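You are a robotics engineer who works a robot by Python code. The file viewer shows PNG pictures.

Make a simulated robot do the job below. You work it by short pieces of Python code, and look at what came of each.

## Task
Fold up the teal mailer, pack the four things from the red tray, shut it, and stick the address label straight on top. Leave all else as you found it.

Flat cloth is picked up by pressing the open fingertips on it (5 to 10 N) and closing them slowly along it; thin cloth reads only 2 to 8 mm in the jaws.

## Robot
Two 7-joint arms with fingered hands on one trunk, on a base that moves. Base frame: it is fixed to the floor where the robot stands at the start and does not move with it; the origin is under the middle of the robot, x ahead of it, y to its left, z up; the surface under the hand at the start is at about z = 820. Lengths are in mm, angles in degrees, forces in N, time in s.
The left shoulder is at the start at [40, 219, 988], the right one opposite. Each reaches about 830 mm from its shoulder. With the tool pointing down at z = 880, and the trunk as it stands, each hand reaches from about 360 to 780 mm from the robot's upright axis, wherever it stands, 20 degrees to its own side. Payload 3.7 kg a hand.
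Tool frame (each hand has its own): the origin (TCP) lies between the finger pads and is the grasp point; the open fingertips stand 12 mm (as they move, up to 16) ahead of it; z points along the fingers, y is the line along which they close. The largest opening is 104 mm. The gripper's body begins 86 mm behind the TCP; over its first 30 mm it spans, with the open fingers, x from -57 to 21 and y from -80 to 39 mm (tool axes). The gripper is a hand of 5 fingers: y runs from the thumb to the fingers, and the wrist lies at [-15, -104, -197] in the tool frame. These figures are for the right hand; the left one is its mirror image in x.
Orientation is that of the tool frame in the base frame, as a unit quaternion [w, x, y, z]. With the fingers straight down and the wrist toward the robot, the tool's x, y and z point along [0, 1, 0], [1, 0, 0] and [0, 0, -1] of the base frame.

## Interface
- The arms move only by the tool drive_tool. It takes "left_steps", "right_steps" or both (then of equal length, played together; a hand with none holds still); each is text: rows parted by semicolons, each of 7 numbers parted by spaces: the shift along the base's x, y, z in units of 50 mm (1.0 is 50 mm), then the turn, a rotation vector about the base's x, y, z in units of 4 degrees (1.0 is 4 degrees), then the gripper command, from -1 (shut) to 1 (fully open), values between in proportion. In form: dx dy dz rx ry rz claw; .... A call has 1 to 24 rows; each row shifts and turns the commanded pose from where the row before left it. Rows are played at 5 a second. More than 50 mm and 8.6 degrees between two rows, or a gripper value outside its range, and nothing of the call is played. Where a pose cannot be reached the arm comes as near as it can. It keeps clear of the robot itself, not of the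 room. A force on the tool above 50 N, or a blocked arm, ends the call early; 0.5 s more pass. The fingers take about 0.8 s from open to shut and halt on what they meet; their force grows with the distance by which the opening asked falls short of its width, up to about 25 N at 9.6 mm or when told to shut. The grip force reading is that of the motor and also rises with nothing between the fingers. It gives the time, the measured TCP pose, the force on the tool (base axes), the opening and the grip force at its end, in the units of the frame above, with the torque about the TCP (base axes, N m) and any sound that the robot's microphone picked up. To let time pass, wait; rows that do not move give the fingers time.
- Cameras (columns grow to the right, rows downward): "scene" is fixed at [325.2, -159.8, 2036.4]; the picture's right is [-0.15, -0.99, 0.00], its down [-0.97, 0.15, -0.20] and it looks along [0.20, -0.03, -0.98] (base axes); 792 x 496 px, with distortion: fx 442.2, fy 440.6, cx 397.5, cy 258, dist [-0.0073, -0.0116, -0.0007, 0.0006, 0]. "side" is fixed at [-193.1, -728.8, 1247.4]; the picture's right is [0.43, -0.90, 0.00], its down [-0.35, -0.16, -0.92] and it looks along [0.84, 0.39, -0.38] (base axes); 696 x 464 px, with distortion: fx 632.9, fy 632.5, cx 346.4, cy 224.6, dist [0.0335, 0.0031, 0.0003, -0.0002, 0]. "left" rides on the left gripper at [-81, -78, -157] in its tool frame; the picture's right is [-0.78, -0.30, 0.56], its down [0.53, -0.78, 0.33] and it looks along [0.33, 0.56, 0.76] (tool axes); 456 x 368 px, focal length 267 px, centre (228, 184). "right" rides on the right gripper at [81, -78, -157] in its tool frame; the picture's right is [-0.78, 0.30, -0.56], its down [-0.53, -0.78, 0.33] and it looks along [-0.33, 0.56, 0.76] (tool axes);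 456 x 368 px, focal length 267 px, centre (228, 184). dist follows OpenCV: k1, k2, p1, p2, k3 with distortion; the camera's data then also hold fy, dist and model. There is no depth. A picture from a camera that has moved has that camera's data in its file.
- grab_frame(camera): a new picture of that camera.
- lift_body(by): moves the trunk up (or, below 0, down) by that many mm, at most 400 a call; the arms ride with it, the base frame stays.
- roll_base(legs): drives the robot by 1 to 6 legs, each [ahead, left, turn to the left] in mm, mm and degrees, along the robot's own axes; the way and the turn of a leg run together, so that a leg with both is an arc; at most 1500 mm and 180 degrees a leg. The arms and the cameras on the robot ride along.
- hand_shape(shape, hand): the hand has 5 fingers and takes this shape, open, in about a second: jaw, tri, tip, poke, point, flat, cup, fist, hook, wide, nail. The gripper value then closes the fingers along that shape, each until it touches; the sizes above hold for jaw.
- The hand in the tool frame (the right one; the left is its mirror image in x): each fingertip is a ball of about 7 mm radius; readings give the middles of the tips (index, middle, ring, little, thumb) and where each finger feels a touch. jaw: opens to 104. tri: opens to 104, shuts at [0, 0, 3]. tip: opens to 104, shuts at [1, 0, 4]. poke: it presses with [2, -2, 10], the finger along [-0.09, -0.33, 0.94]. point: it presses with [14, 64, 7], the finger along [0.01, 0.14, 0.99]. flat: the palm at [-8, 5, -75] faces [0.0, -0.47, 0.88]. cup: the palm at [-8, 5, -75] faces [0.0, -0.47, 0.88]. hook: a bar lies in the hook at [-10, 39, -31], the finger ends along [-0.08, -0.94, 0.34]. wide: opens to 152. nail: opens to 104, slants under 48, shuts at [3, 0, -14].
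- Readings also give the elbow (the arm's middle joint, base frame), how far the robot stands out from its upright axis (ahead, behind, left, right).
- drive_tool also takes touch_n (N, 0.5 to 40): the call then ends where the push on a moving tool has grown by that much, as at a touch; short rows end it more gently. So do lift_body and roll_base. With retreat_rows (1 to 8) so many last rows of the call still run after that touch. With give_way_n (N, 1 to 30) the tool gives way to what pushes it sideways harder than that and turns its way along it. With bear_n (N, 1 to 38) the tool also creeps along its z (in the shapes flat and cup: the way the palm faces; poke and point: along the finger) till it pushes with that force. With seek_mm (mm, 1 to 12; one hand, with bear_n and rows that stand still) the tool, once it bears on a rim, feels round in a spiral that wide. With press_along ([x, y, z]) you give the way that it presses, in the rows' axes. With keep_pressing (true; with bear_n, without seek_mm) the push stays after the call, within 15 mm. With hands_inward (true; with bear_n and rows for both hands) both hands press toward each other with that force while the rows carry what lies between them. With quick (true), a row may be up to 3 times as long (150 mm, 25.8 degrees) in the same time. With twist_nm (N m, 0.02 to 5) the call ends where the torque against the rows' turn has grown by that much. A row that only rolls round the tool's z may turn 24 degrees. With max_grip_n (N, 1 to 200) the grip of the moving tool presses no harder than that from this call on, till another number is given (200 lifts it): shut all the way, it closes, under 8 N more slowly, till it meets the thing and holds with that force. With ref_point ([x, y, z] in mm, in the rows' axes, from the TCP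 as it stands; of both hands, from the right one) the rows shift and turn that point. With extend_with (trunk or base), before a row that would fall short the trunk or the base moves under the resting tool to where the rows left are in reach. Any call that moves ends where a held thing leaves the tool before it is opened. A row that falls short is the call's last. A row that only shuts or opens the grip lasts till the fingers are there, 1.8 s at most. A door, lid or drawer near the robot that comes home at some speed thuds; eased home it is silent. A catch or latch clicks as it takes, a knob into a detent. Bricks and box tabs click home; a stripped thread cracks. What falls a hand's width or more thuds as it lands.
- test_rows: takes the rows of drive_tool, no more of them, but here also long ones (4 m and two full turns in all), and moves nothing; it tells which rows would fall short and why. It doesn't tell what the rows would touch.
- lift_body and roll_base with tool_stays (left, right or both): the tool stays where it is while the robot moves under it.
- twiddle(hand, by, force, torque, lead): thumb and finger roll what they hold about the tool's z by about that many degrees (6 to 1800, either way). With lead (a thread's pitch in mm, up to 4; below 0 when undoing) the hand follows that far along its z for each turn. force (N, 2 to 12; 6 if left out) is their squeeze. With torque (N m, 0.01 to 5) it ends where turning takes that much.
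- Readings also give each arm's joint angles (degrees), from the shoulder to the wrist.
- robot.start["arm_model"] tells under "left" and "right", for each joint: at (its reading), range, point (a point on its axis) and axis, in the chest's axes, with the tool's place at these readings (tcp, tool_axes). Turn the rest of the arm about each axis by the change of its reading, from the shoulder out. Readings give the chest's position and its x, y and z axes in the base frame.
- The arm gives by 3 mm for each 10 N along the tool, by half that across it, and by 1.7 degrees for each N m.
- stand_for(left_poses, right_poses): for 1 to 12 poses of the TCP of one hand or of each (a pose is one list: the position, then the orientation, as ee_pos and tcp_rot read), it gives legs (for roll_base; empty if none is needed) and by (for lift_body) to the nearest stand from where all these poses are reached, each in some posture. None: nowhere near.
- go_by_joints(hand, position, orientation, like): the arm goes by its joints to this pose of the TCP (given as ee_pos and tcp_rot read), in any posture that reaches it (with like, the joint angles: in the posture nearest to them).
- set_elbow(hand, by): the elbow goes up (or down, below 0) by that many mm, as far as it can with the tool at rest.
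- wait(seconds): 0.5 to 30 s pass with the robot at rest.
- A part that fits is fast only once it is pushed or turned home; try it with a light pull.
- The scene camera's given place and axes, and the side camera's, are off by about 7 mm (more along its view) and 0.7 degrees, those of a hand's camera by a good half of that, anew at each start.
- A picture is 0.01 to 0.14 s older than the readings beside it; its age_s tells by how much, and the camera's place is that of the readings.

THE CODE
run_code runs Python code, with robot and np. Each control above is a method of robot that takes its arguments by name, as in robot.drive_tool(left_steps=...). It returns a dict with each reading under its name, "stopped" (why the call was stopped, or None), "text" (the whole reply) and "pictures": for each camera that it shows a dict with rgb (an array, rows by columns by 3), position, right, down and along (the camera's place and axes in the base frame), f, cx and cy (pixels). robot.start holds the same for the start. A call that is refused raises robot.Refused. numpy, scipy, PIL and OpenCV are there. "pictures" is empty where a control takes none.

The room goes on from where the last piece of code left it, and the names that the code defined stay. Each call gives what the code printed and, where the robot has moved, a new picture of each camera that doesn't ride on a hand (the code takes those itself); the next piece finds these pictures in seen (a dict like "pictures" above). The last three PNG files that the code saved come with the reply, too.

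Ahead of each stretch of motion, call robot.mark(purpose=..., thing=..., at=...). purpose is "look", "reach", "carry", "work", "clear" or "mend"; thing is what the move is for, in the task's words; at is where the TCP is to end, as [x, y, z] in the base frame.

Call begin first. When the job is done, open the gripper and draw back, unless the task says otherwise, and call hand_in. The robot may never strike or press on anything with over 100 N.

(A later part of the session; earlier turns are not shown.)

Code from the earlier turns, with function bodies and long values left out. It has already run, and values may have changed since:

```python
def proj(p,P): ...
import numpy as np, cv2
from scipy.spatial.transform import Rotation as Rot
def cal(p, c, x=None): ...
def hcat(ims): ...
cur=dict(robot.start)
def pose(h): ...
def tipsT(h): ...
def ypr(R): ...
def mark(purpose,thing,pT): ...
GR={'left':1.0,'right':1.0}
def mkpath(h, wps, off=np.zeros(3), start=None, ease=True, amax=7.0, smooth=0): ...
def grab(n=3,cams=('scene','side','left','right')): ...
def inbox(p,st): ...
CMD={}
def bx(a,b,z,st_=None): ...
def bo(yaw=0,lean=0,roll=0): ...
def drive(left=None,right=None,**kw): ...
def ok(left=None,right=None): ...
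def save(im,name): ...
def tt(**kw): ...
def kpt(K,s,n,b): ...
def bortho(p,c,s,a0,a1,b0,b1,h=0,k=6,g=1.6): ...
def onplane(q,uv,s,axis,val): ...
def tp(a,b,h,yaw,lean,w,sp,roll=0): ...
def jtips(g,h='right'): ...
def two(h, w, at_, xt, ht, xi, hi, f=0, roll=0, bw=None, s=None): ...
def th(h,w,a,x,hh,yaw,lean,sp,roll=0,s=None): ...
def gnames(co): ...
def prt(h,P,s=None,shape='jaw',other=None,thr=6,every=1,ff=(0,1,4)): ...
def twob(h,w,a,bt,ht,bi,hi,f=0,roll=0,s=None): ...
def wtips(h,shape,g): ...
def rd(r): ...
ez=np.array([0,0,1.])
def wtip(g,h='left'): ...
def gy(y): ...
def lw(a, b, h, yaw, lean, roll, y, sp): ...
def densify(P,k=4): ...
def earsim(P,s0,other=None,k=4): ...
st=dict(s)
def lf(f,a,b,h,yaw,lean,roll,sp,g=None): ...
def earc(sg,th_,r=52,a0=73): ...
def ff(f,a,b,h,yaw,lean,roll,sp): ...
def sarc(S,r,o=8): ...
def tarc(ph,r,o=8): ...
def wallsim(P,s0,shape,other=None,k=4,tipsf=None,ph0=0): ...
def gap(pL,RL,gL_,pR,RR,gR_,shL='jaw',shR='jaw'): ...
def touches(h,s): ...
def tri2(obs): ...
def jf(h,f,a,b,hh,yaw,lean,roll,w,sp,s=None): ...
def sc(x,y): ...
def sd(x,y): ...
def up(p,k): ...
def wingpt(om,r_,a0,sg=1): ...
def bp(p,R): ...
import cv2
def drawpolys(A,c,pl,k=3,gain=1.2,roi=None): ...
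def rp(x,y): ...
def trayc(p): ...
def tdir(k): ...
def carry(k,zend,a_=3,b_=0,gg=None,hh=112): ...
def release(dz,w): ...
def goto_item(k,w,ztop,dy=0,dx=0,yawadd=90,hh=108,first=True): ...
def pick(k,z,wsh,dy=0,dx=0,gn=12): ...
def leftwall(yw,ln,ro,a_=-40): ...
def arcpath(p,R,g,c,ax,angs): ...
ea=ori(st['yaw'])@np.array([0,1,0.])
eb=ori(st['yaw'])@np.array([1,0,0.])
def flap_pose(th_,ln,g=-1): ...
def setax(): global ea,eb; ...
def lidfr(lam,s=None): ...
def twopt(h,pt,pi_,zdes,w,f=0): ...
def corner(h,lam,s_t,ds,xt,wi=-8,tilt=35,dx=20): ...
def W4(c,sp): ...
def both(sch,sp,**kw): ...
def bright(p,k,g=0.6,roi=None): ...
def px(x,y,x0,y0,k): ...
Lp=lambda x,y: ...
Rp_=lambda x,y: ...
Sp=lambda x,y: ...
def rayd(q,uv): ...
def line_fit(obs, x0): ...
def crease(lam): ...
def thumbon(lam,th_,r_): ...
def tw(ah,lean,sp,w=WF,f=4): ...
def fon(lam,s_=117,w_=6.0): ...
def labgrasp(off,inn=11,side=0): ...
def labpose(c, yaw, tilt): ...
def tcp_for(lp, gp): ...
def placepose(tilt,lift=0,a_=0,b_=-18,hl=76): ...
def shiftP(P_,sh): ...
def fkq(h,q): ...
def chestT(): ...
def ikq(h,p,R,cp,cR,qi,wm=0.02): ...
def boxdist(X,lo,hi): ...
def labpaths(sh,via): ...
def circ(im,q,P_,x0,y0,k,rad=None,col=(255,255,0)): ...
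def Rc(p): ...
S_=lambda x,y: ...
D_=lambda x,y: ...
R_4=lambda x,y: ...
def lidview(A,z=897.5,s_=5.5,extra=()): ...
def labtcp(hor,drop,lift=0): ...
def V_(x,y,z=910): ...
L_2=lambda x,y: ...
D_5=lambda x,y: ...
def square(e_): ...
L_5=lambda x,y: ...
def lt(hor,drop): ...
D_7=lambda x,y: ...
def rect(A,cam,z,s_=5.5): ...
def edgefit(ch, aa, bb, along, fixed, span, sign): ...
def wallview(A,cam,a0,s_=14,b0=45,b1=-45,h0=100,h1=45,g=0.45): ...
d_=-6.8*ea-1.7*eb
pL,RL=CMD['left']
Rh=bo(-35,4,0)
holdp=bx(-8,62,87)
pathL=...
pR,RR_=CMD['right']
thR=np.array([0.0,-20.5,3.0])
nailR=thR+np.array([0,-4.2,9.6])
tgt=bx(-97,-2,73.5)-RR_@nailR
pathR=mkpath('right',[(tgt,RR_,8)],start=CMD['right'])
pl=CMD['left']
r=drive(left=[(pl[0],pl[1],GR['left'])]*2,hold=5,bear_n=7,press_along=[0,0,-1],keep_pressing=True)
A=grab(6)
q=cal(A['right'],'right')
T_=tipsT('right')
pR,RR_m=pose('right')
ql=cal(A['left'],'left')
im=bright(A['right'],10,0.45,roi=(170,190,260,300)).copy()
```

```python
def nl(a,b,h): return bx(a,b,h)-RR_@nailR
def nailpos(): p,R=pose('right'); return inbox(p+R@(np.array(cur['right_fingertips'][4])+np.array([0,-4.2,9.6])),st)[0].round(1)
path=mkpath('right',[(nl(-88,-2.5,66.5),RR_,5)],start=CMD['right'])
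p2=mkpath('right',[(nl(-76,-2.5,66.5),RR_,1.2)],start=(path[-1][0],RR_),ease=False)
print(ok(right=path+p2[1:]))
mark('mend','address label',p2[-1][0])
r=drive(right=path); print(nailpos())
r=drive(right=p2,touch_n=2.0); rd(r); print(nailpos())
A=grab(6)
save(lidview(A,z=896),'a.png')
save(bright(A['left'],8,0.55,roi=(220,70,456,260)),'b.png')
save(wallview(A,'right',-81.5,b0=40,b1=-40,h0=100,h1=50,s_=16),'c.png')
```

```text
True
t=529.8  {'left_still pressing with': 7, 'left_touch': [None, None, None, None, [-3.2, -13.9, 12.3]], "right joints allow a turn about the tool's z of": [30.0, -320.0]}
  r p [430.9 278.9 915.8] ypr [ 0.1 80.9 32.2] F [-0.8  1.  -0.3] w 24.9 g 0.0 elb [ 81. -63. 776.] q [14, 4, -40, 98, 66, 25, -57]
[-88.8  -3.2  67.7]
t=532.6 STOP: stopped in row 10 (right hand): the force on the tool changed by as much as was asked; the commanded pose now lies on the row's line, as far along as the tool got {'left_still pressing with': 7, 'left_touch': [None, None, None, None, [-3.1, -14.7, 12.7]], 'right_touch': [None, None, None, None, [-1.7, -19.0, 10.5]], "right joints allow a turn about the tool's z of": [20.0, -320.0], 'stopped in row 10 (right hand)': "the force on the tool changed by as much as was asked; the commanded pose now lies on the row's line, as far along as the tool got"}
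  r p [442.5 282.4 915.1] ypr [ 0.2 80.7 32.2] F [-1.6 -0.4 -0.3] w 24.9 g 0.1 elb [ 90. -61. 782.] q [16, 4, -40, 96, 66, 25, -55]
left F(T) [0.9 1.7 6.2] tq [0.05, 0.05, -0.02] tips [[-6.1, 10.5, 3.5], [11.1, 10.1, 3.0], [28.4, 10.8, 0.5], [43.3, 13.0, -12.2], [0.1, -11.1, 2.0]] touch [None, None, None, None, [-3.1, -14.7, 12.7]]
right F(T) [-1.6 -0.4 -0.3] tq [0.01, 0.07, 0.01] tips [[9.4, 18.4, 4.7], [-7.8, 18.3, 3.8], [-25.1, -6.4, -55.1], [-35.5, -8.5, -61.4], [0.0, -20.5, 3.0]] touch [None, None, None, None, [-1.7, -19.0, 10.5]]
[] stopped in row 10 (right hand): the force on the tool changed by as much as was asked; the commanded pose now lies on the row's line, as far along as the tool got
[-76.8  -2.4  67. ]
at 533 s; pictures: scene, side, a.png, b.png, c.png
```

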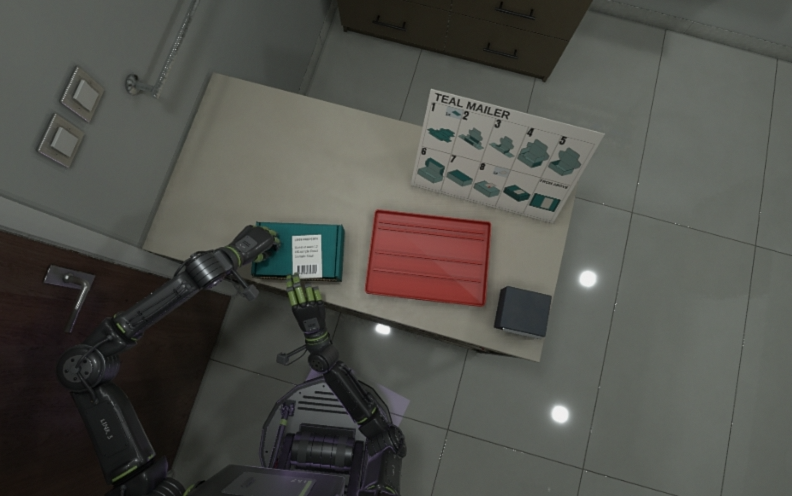

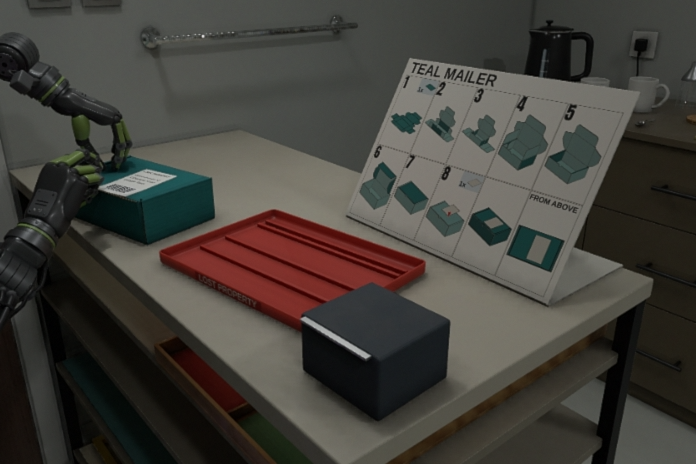

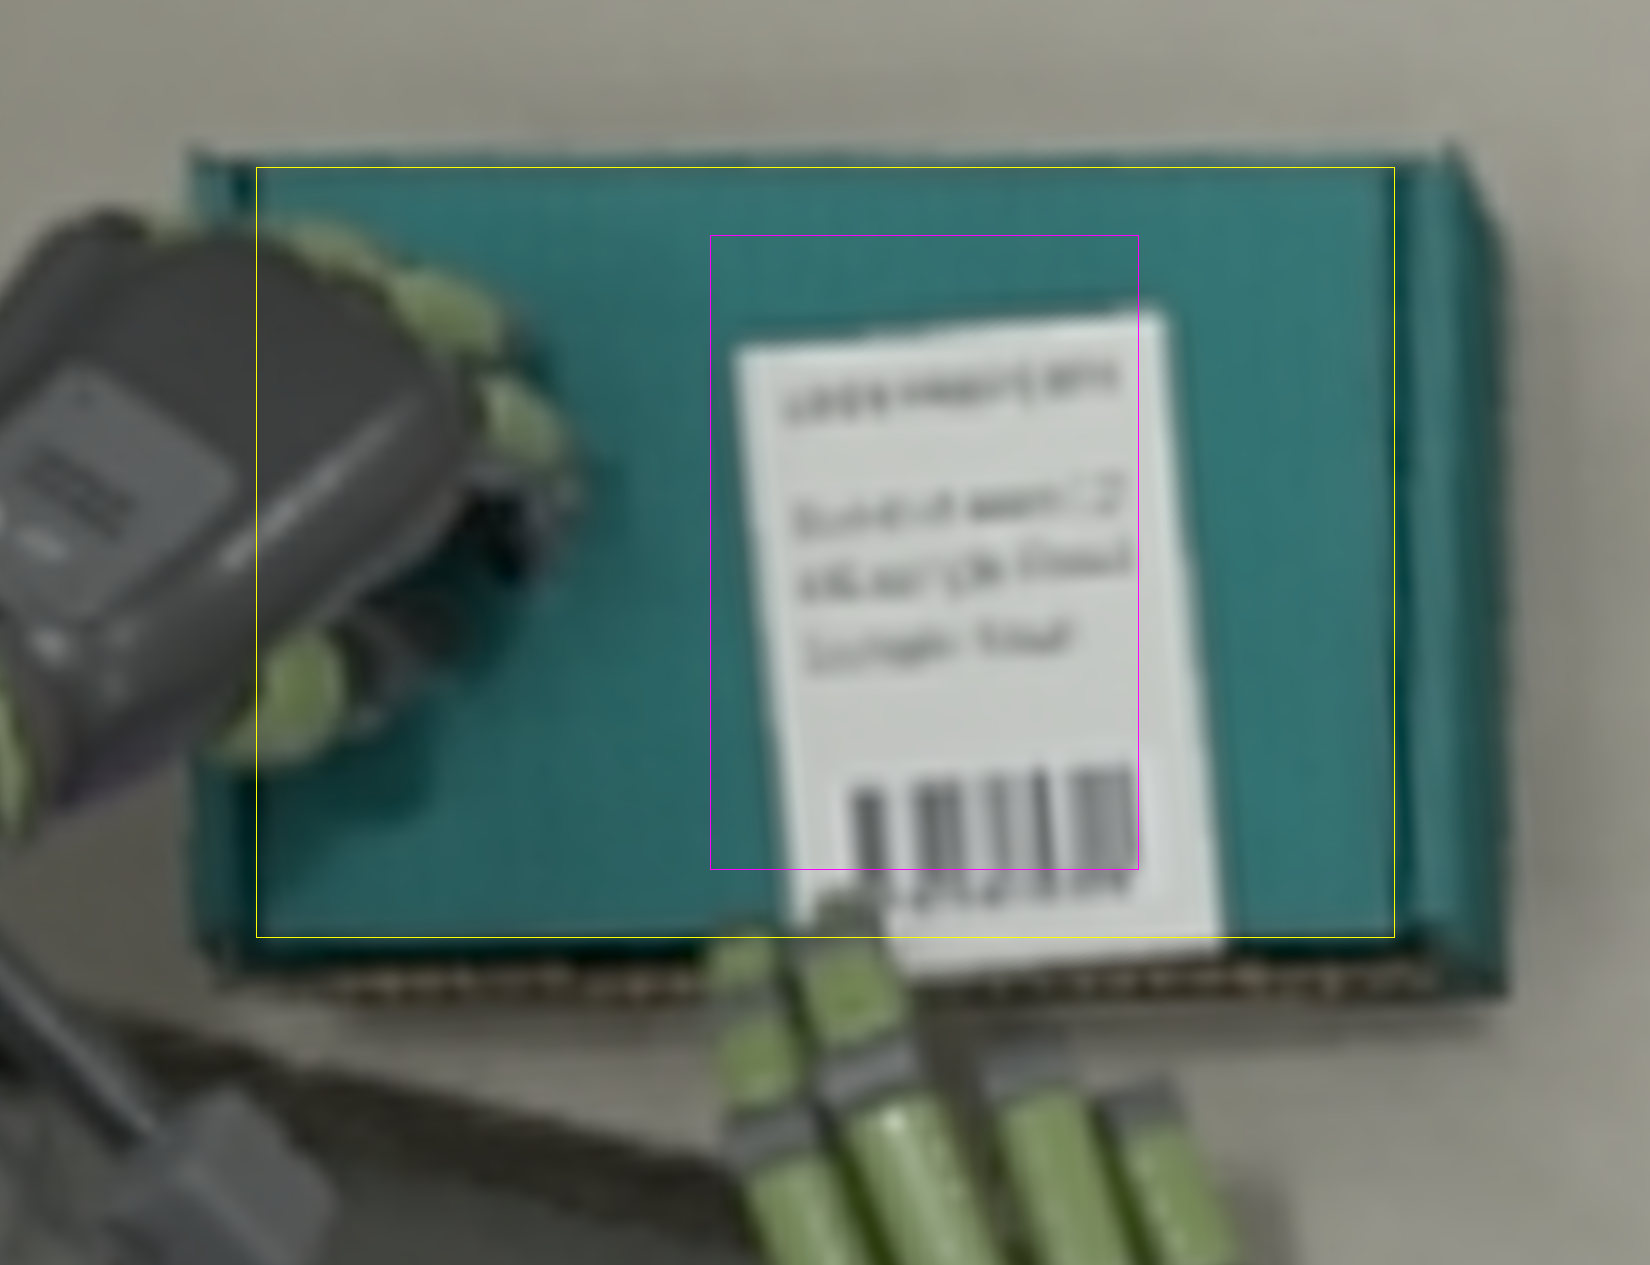

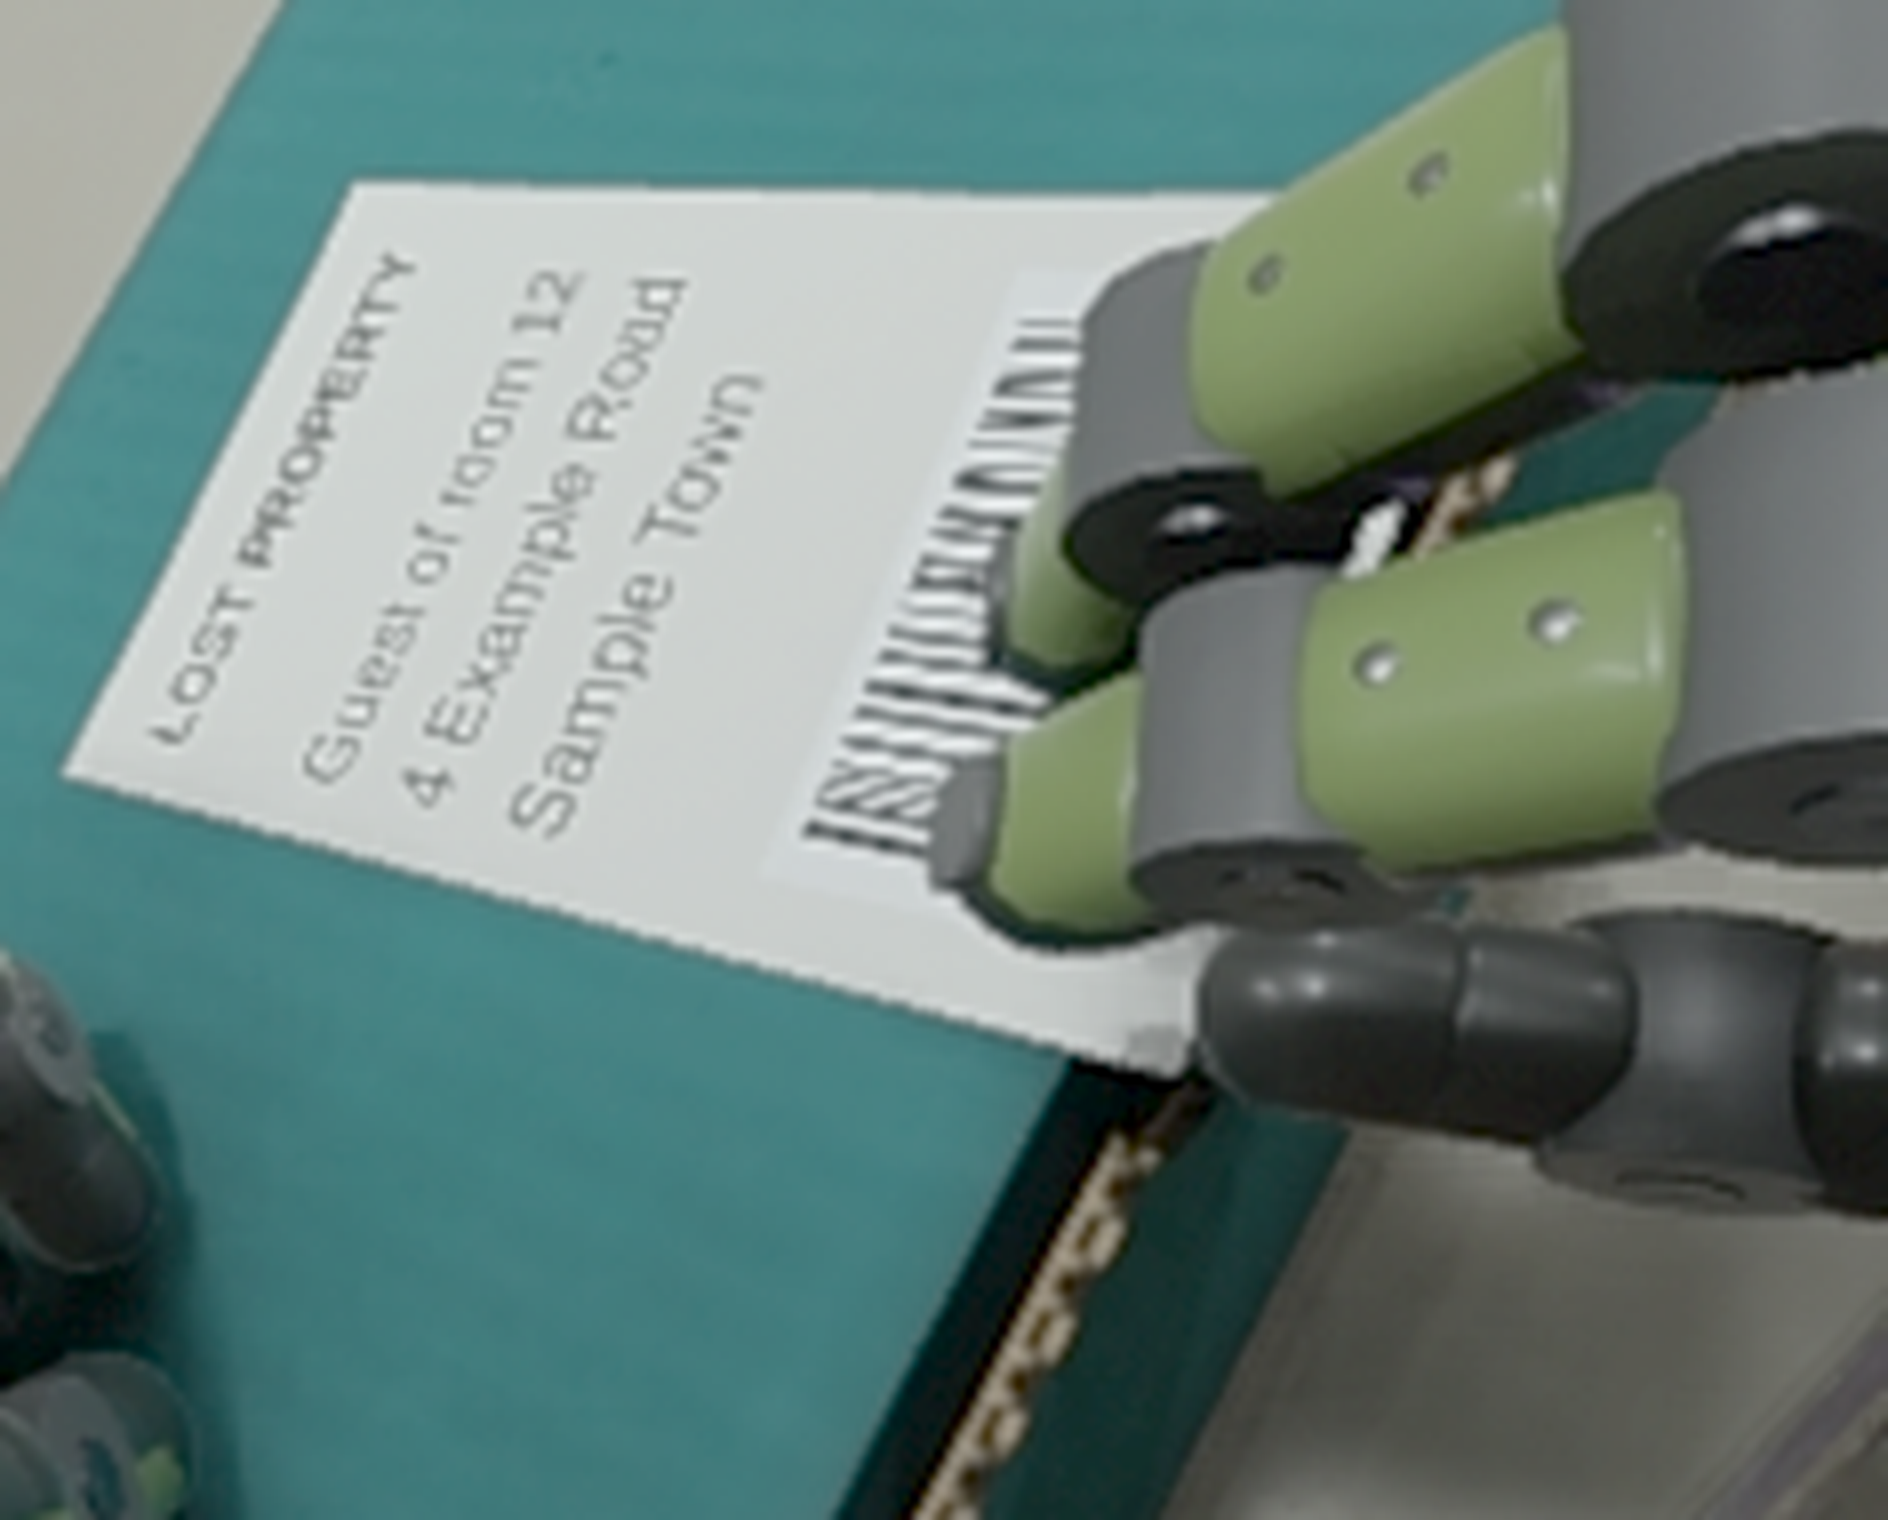

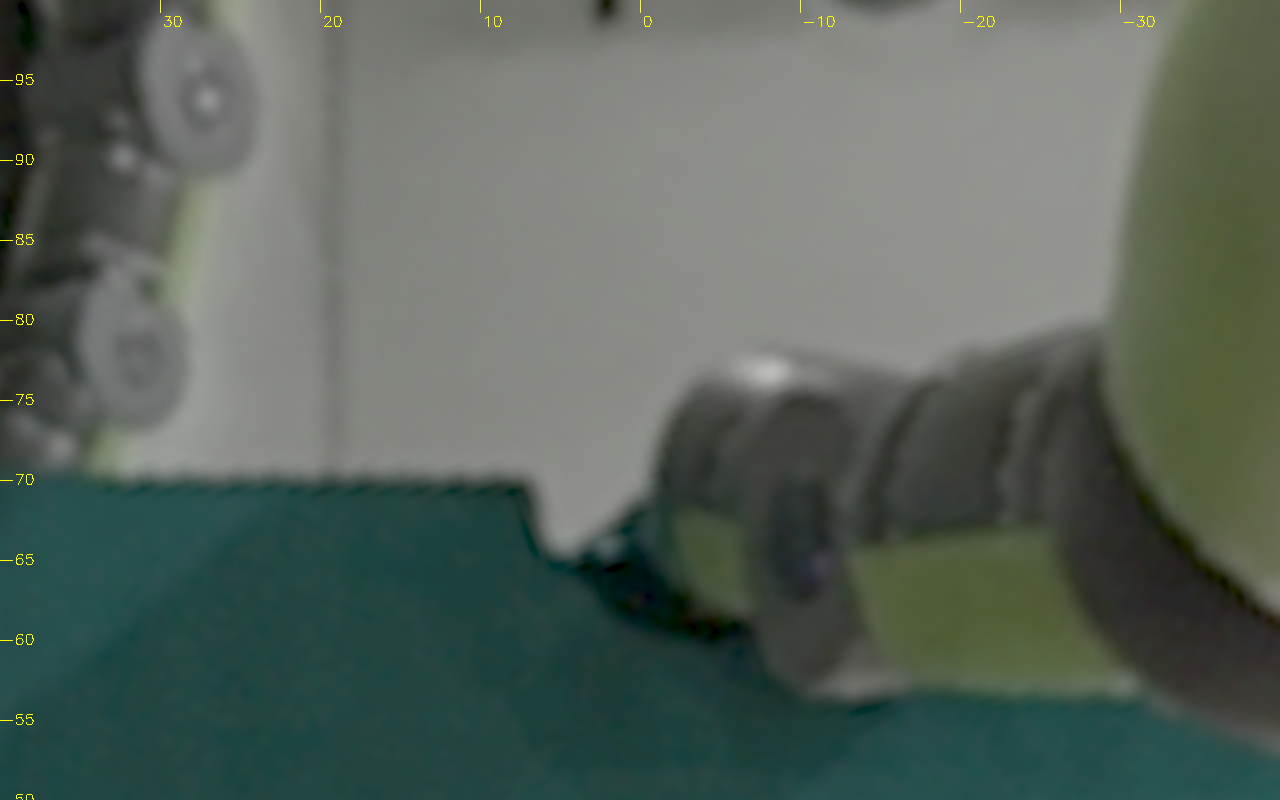

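```python
CMD['right']=pose('right'); pR,RRm=CMD['right']
path=mkpath('right',[(pR+ea*1.0,RRm,1.0),(pR+ea*1.6+ez*3,RRm,1.5),(pR+ea*3.0+ez*8,RRm,1.7)],start=CMD['right'],ease=False)
print(len(path))
mark('mend','address label',path[-1][0])
r=drive(right=path,hold=2,touch_n=7); rd(r); print(nailpos(),r.get('right_mean force'))
A=grab(6)
save(lidview(A,z=896),'a.png')
save(bright(A['left'],8,0.55,roi=(220,70,456,260)),'b.png')
save(hcat([wallview(A,'right',-81.5,b0=40,b1=-40,h0=100,h1=50,s_=12),bright(A['side'],600/55,0.6,roi=(85,160,175,215))]),'c.png')
```

```text
8
t=534.9  {'left_mean force': [0.64, 0.17, 7.07], 'left_still pressing with': 7, 'left_touch': [None, None, None, None, [-3.9, -14.5, 12.6]], 'right_mean force': [-3.25, -0.02, -2.06], 'right_touch': [None, None, None, None, [-4.7, -24.0, 11.0]], "right joints allow a turn about the tool's z of": [20.0, -320.0]}
  r p [445.2 283.1 920. ] ypr [ 1.2 80.6 31.3] F [-3.6 -1.9 -3.4] w 24.5 g 0.2 elb [ 85. -57. 783.] q [16, 3, -39, 96, 67, 23, -57]
left F(T) [0.4 0.8 7.8] tq [0.08, 0.09, 0.02] tips [[-6.1, 10.5, 3.5], [11.1, 10.1, 3.0], [28.4, 10.8, 0.5], [43.3, 13.0, -12.2], [-0.2, -11.9, 2.8]] touch [None, None, None, None, [-3.9, -14.5, 12.6]]
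right F(T) [-3.6 -1.9 -3.4] tq [0.03, 0.13, 0.01] tips [[9.4, 18.4, 4.7], [-7.8, 18.3, 3.8], [-25.1, -6.4, -55.1], [-35.5, -8.5, -61.4], [-0.4, -22.2, 3.2]] touch [None, None, None, None, [-4.7, -24.0, 11.0]]
[] None
[-74.1  -2.6  70.1] [-3.25, -0.02, -2.06]
at 535 s; pictures: scene, side, a.png, b.png, c.png
```

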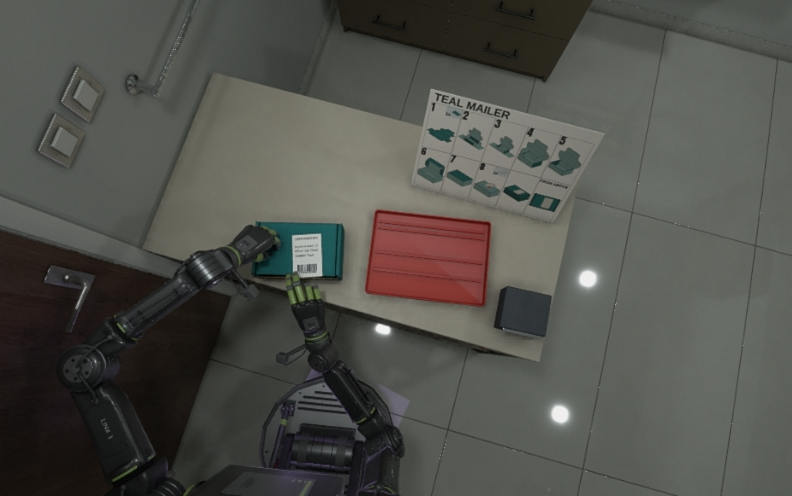

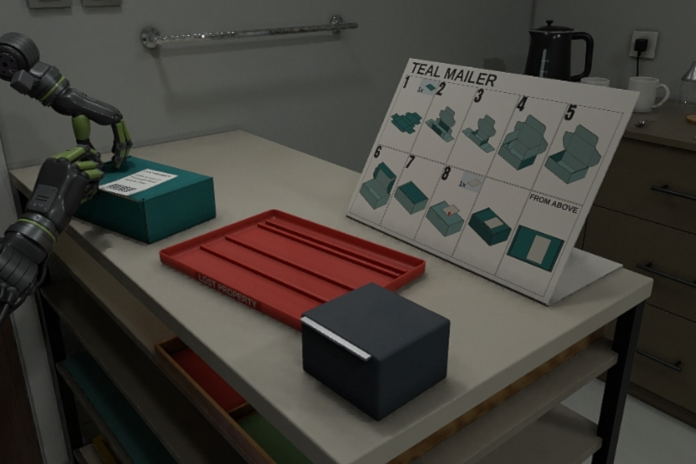

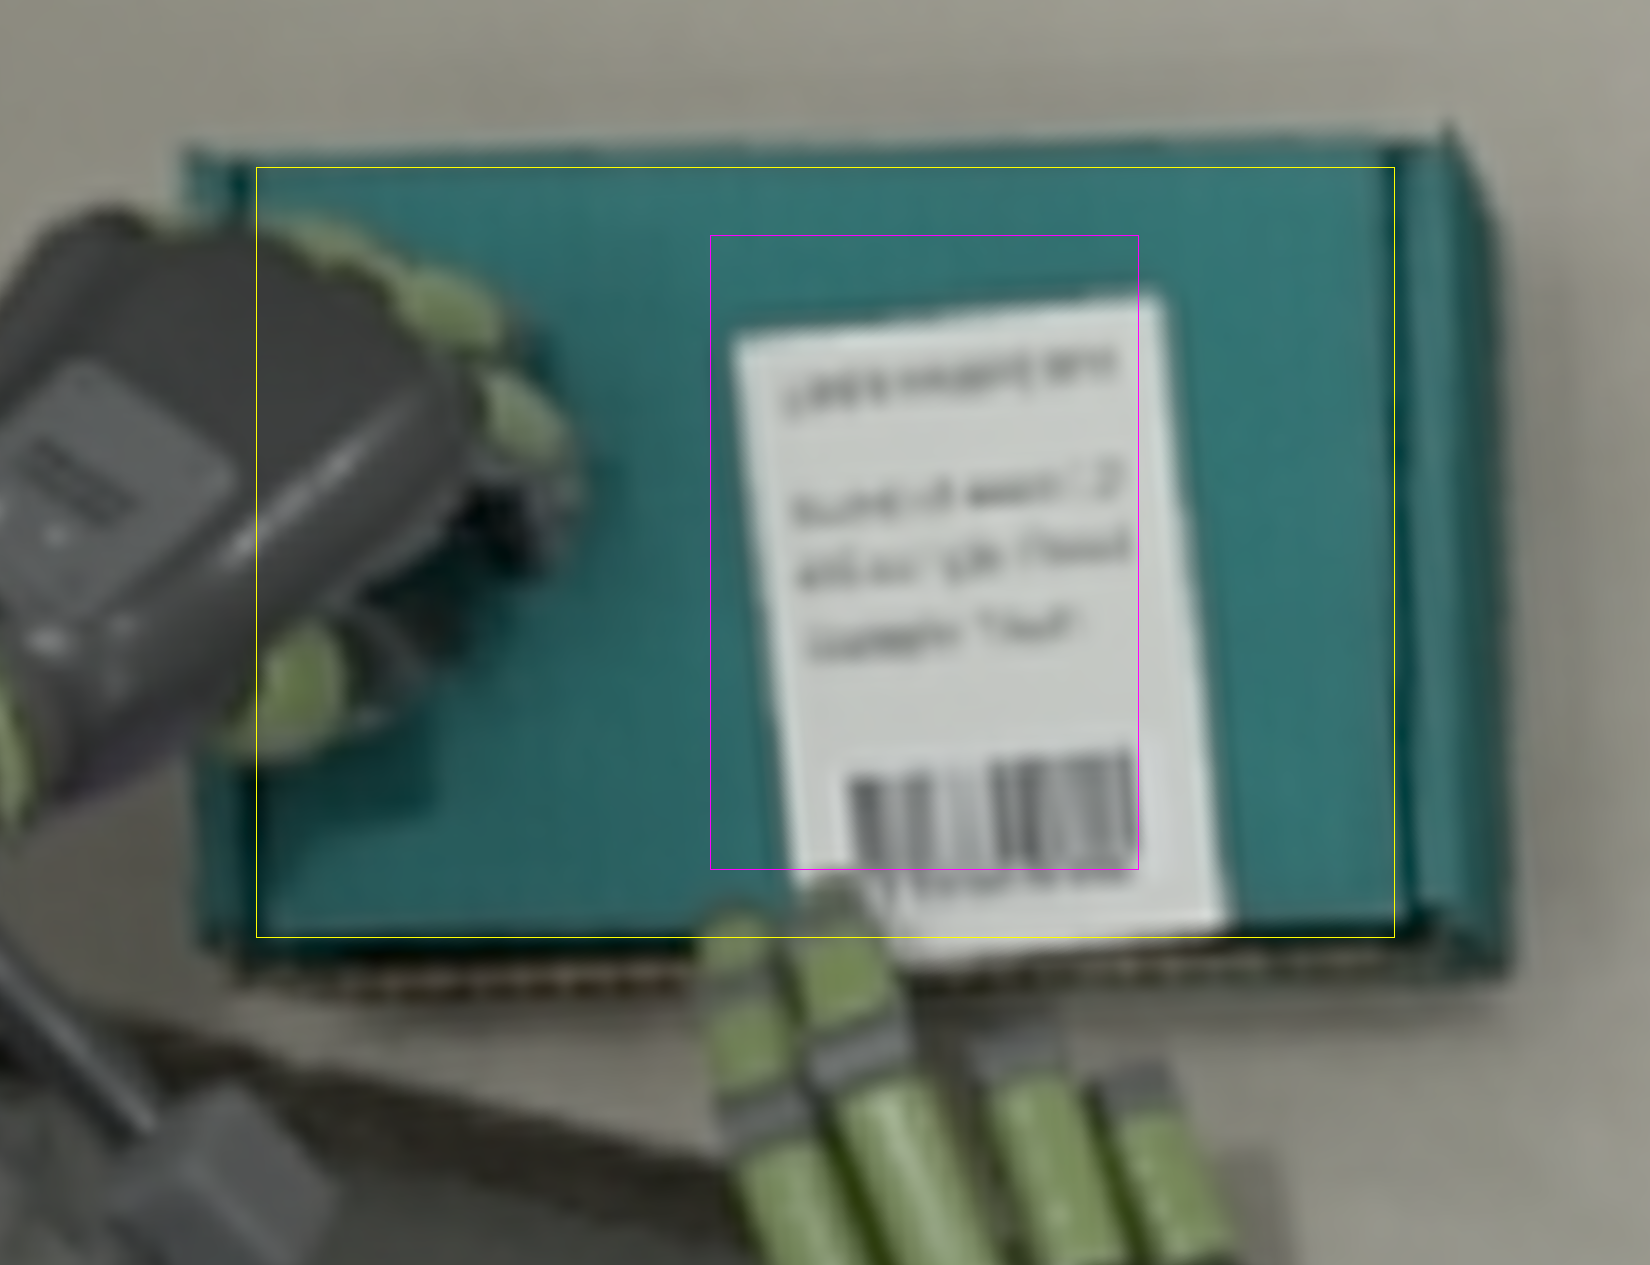

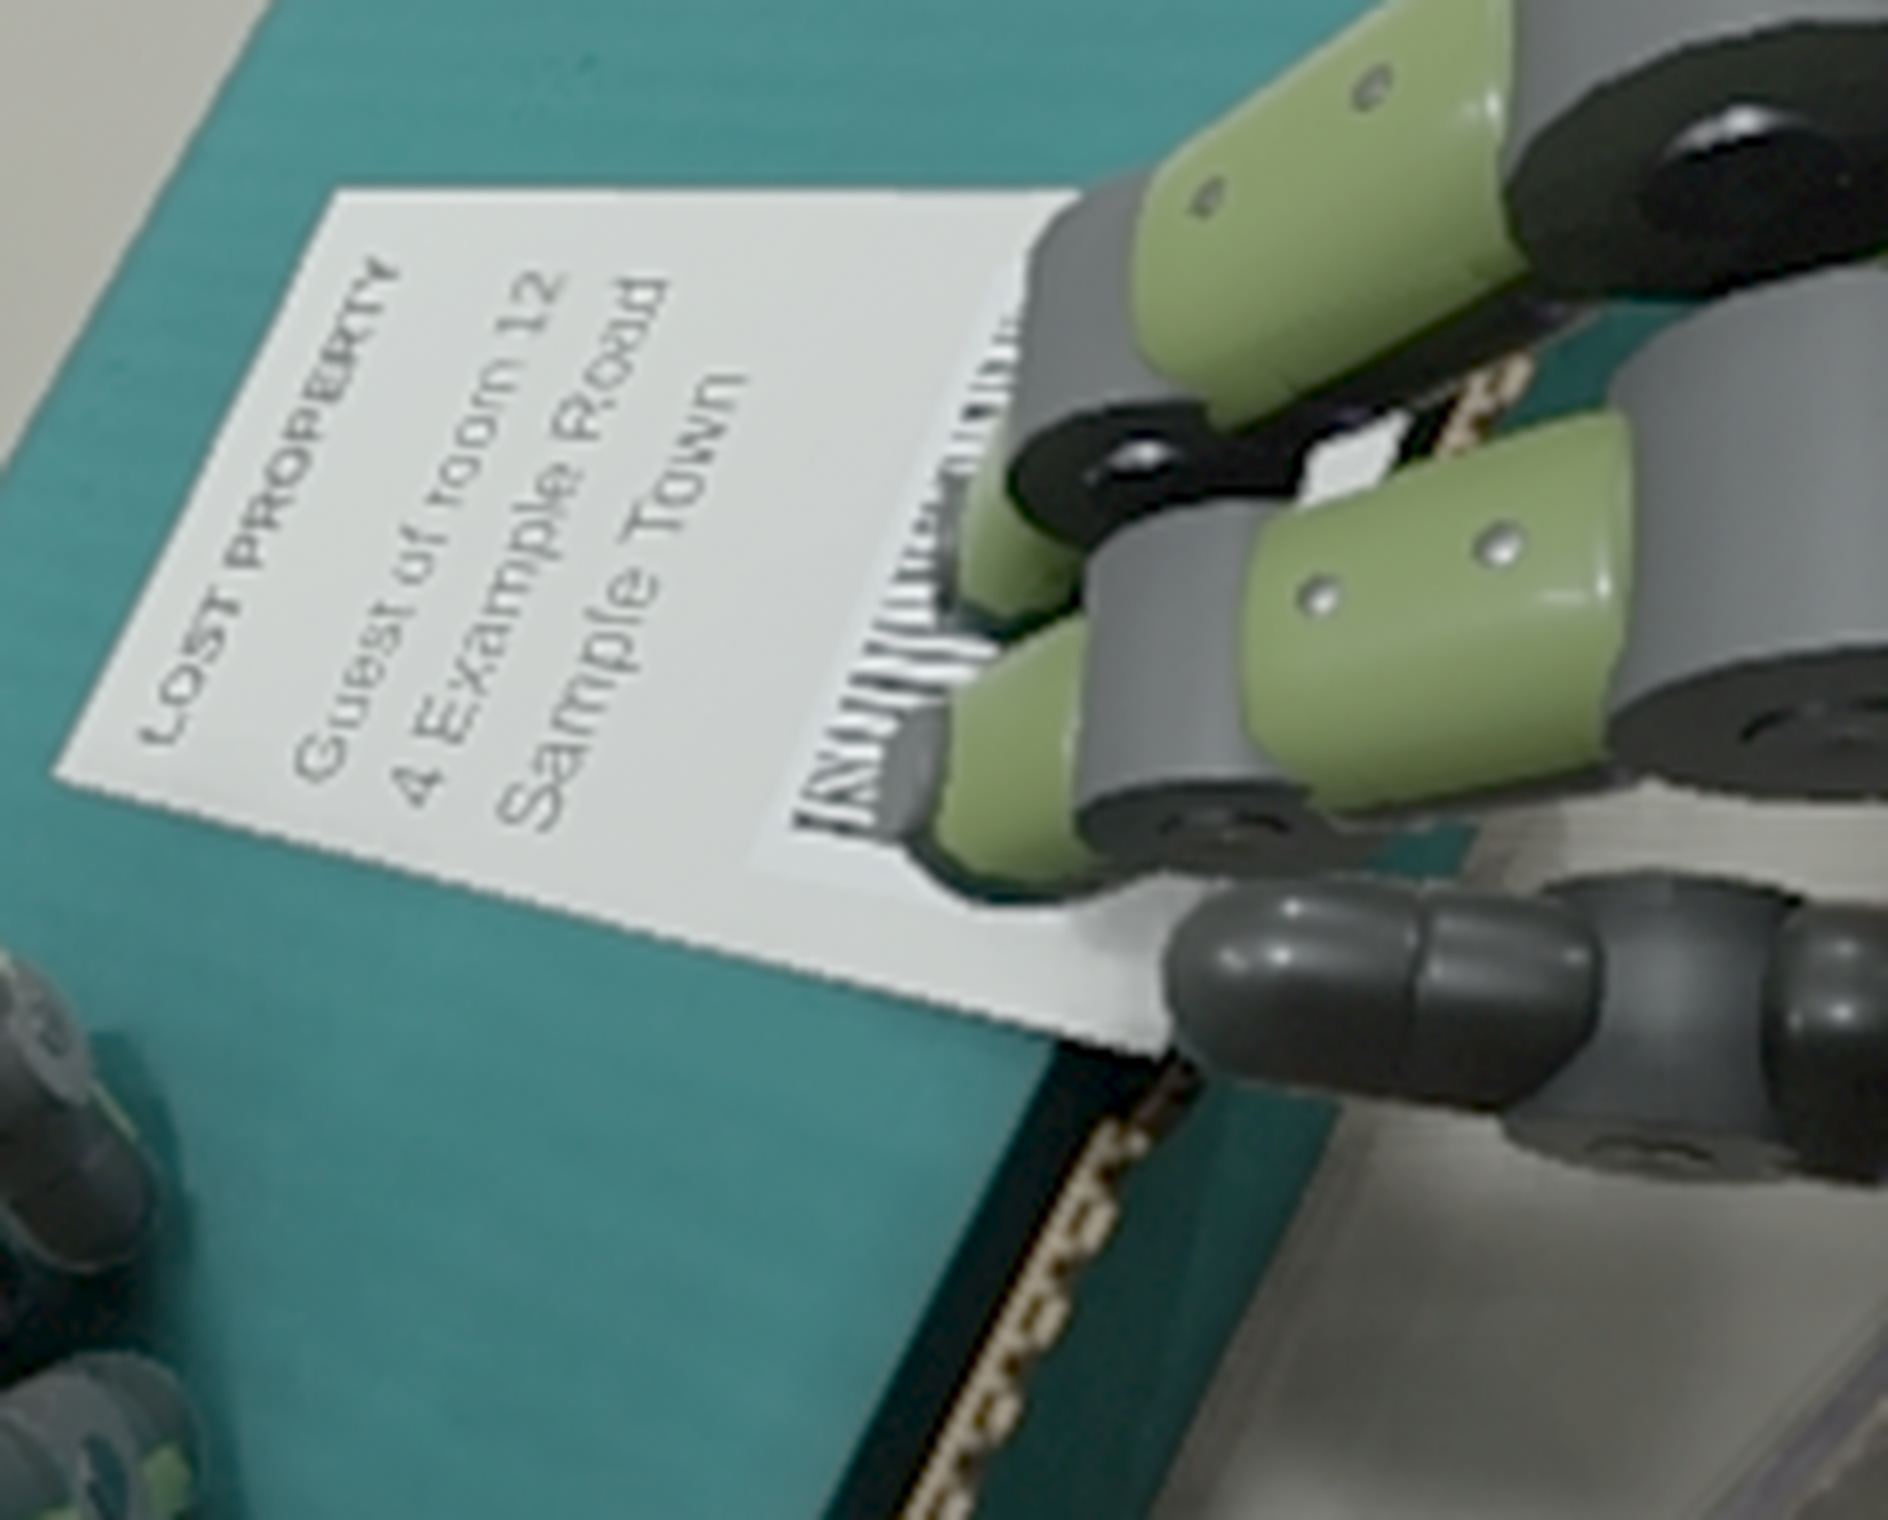

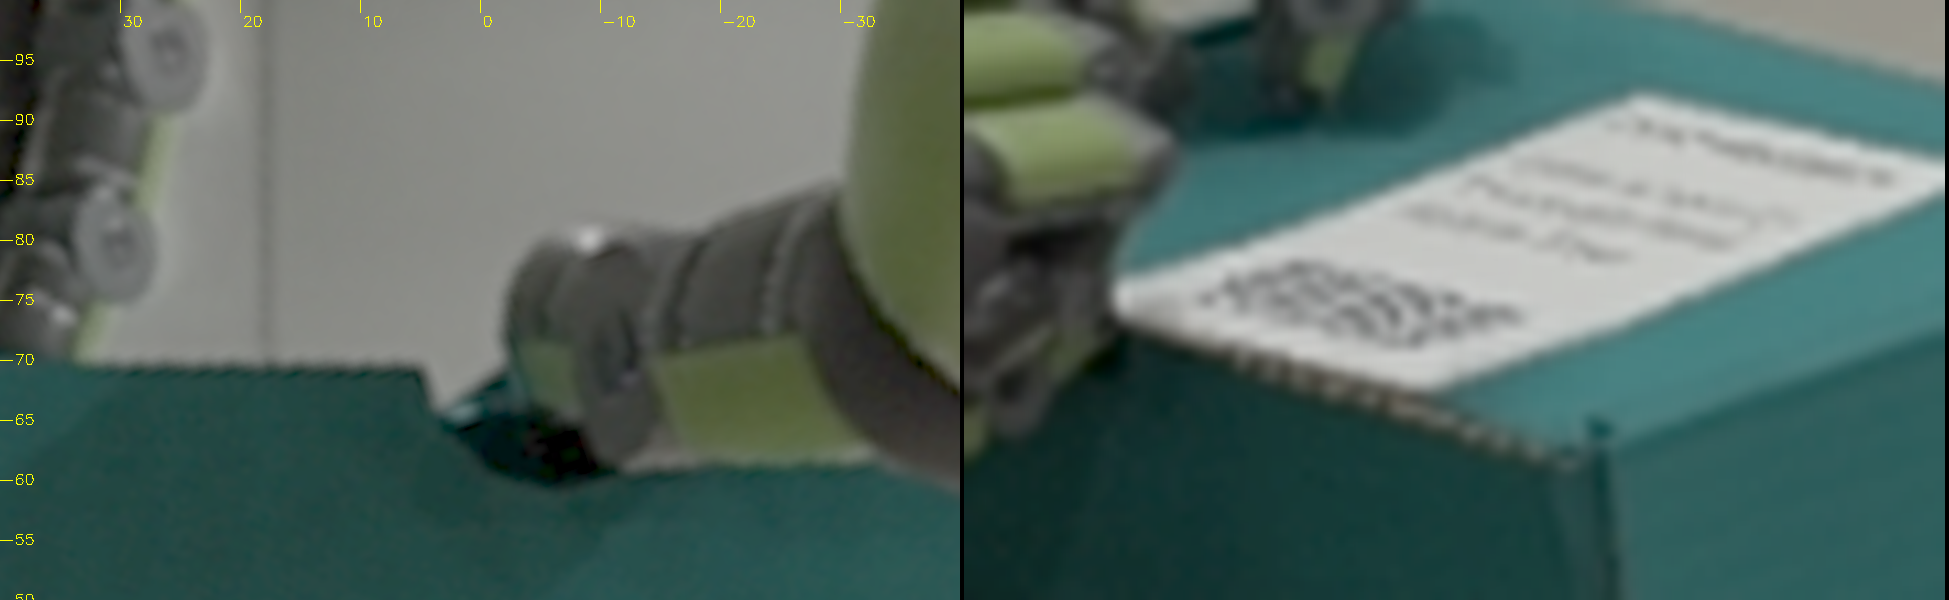

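```python
im,aa,bb=rect(A,'scene',898); red=im[...,0]
print('lid far',edgefit(red,aa,bb,'b',73.5,(-95,85),1))
print('label far',edgefit(red,aa,bb,'b',42,(-56,10),-1))
print('label left',edgefit(red,aa,bb,'a',13,(-15,35),-1),'right',edgefit(red,aa,bb,'a',-65,(-45,35),1))
g=im[...,1]
print('side L',edgefit(g,aa,bb,'a',104,(55,68),-1),'side R',edgefit(g,aa,bb,'a',-103,(-55,60),1))
for yaw in (-35,-20,0):
    Rh=bo(yaw,4,0); p=bx(56,-4,74)-Rh@np.array([-3,-14.3,11.9])
    pa=mkpath('left',[(p+ez*15,Rh,30),(p,Rh,10)],start=pose('left'))
    print(yaw,inbox(p,st)[0],ok(left=pa),gap(p,Rh,GR['left'],*pose('right'),GR['right']))
```

```text
lid far (73.5, 0.98, 0.38)
label far (41.8, 5.91, 0.35)
label left (13.0, 7.18, 0.27) right (-66.3, 6.44, 0.37)
side L (103.0, 18.2, 0.95) side R (-102.8, 1.32, 0.32)
-35 [68.7 -9.2 86.9] True cam-mid3:81
-20 [69.7 -5.8 86.9] True cam-mid3:87
0 [69.4 -1.  86.9] True wrist-mid3:92
at 535 s; pictures: scene, side
```

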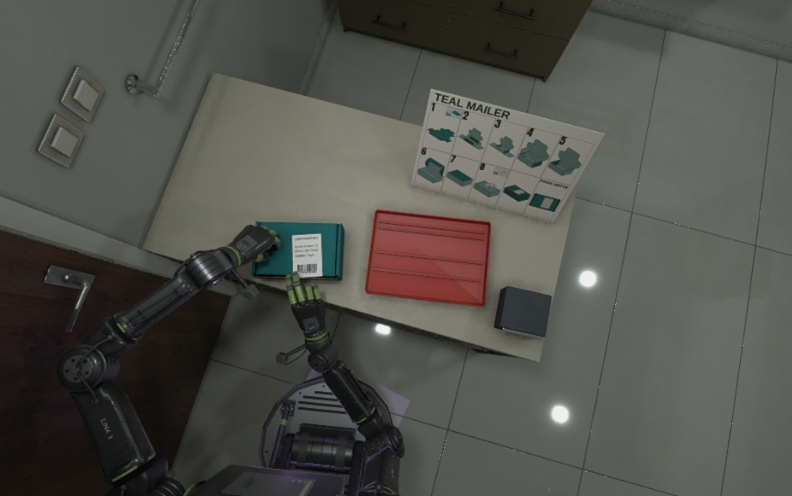

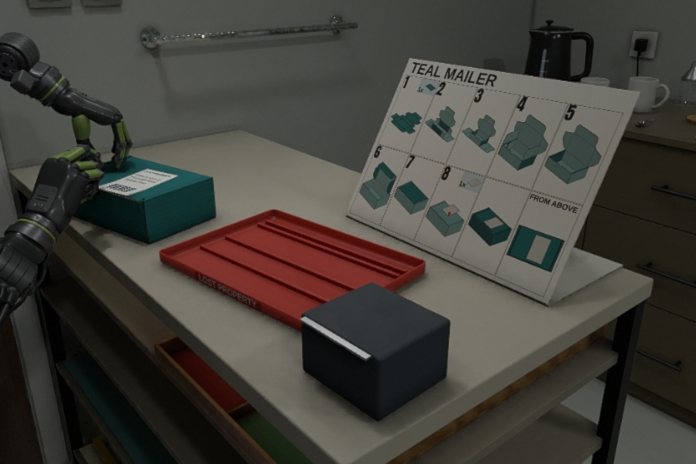

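```python
d_=2.1*ea
st['u']+=d_[0]; st['v']+=d_[1]; st['yaw']+=0.9; setax()
nailL=np.array([-3,-14.3,11.9])
for yaw,a_,b_ in ((-35,-25,32),(-25,-25,28),(-25,-35,28),(-15,-25,26)):
    Rh=bo(yaw,4,0); p=bx(a_,b_,73.5)-Rh@nailL
    pa=mkpath('left',[(p+ez*15,Rh,30),(p,Rh,10)],start=pose('left'))
    pR,RRm=pose('right')
    print(yaw,inbox(p,st)[0],ok(left=pa),gap(p,Rh,GR['left'],pR,RRm,GR['right']),gap(p,Rh,GR['left'],pR+ea*10+ez*15,RRm,GR['right']),'idx',inbox(p+Rh@np.array([-6.1,10.5,3.5]),st)[0])
print(nailpos(),inbox(CMD['right'][0],st)[0],inbox(pose('right')[0],st)[0])
```

```text
-35 [-12.3  26.8  86.4] True thumb4-idx0:44 thumb4-idx0:32 idx [-7.  15.6 83.6]
-25 [-11.6  25.   86.4] True thumb4-idx0:40 thumb4-idx0:28 idx [-4.4 15.  83.6]
-25 [-21.6  25.   86.4] True thumb3-idx0:33 thumb4-idx0:21 idx [-14.4  15.   83.6]
-15 [-11.2  25.4  86.4] True thumb4-idx0:38 thumb4-idx0:25 idx [-2.5 16.8 83.6]
[-76.2  -1.4  70.1] [-83.9  -6.1 101.1] [-84.2  -6.1  98. ]
at 535 s; pictures: scene, side
```

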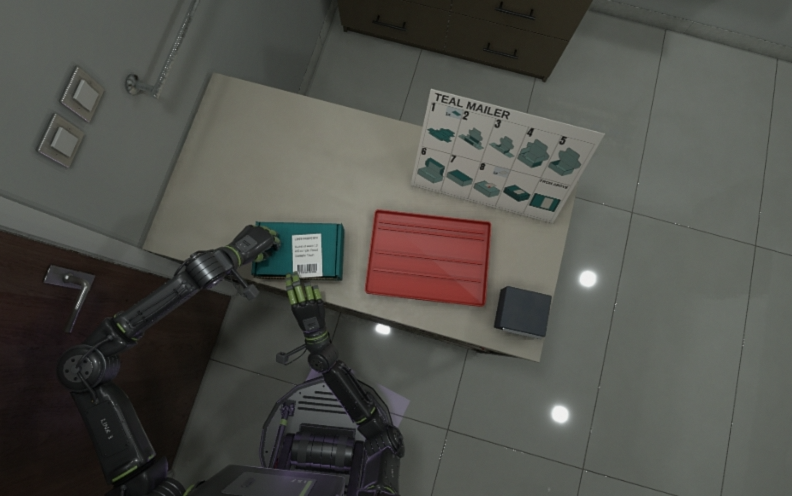

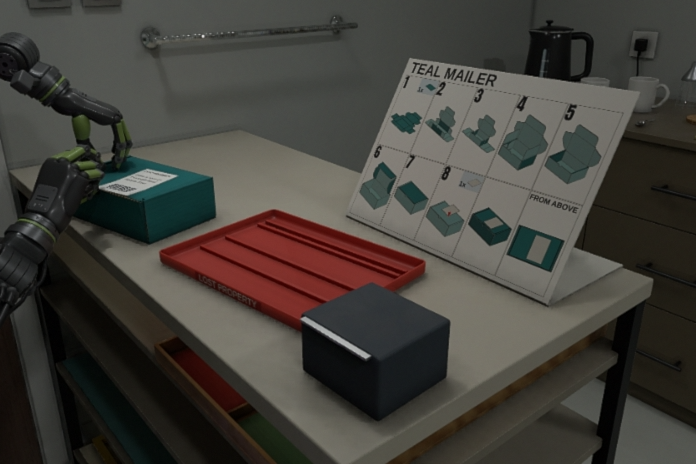

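```python
Rh=bo(-25,4,0); hp=bx(-25,29,73.5)-Rh@nailL
pL,RL=pose('left')
pathL=mkpath('left',[(pL+ez*1,RL,0.5),(pL+ez*12,RL,7),(hp+ez*12,Rh,15),(hp+ez*3,Rh,6)],start=(pL,RL),ease=False)
RR_=Rot.from_rotvec(ez*np.radians(0.0)).as_matrix()@CMD['right'][1]
pathR=mkpath('right',[(nl(-80,-1,70),RR_,3),(nl(-81,0.3,66.2),RR_,2.5)],start=CMD['right'],ease=False)
print(len(pathL),len(pathR),ok(left=pathL,right=pathR))
mark('mend','address label',pathR[-1][0])
r=drive(left=pathL,right=pathR); print(inbox(pose('left')[0],st)[0],nailpos())
pl=CMD['left']
r=drive(left=[(pl[0],pl[1],GR['left'])]*2,hold=5,bear_n=13,press_along=[0,0,-1],keep_pressing=True); rd(r)
print(inbox(pose('left')[0],st)[0],nailpos())
A=grab(6)
save(bright(A['left'],7,0.55,roi=(200,100,456,320)),'b.png')
save(wallview(A,'right',-79.5,b0=40,b1=-40,h0=100,h1=50,s_=16),'c.png')
```

```text
9 5 True
t=536.8  {'left_touch': [None, None, None, None, [-2.7, -15.0, 12.2]], "left joints allow a turn about the tool's z of": [80.0, -110.0], "right joints allow a turn about the tool's z of": [20.0, -320.0]}
  l p [505.6 332.1 908.1] ypr [-10.7   3.5   0. ] F [-0.2 -0.4  2.6] w 7.2 g 0.0 elb [ 166.  549. 1134.] q [102, 29, -105, 84, 75, -49, 44]
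  r p [441.  283.7 915.1] ypr [ 0.5 80.8 31.9] F [-0.1 -0.3 -0.1] w 24.6 g 0.0 elb [ 86. -57. 779.] q [15, 4, -40, 96, 66, 25, -55]
[-13.6  26.8  86.1] [-80.7   0.5  67.8]
t=538.2  {'left_mean force': [-1.62, 2.06, 10.43], 'left_still pressing with': 13, 'left_touch': [None, None, None, None, [-2.9, -14.9, 11.9]], 'right_mean force': [-0.06, 0.14, 0.07], "left joints allow a turn about the tool's z of": [80.0, -110.0]}
  l p [505.6 331.9 907.8] ypr [-10.6   3.4   0.3] F [-3.2  1.4 12.5] w 7.9 g 0.0 elb [ 166.  545. 1137.] q [102, 29, -105, 83, 74, -49, 43]
left F(T) [-3.2  1.4 12.5] tq [0.06, 0.18, -0.03] tips [[-6.1, 10.5, 3.5], [11.1, 10.1, 3.0], [28.4, 10.8, 0.5], [43.3, 13.0, -12.2], [-0.1, -12.8, 3.1]] touch [None, None, None, None, [-2.9, -14.9, 11.9]]
right F(T) [-0.4 -0.7  0.7] tq [-0.01, 0.0, 0.0] tips [[9.4, 18.4, 4.7], [-7.8, 18.3, 3.8], [-25.1, -6.4, -55.1], [-35.5, -8.5, -61.4], [0.3, -19.8, 2.3]] touch None
[] None
[-13.7  26.6  85.8] [-82.    2.   69.2]
at 538 s; pictures: scene, side, b.png, c.png
```

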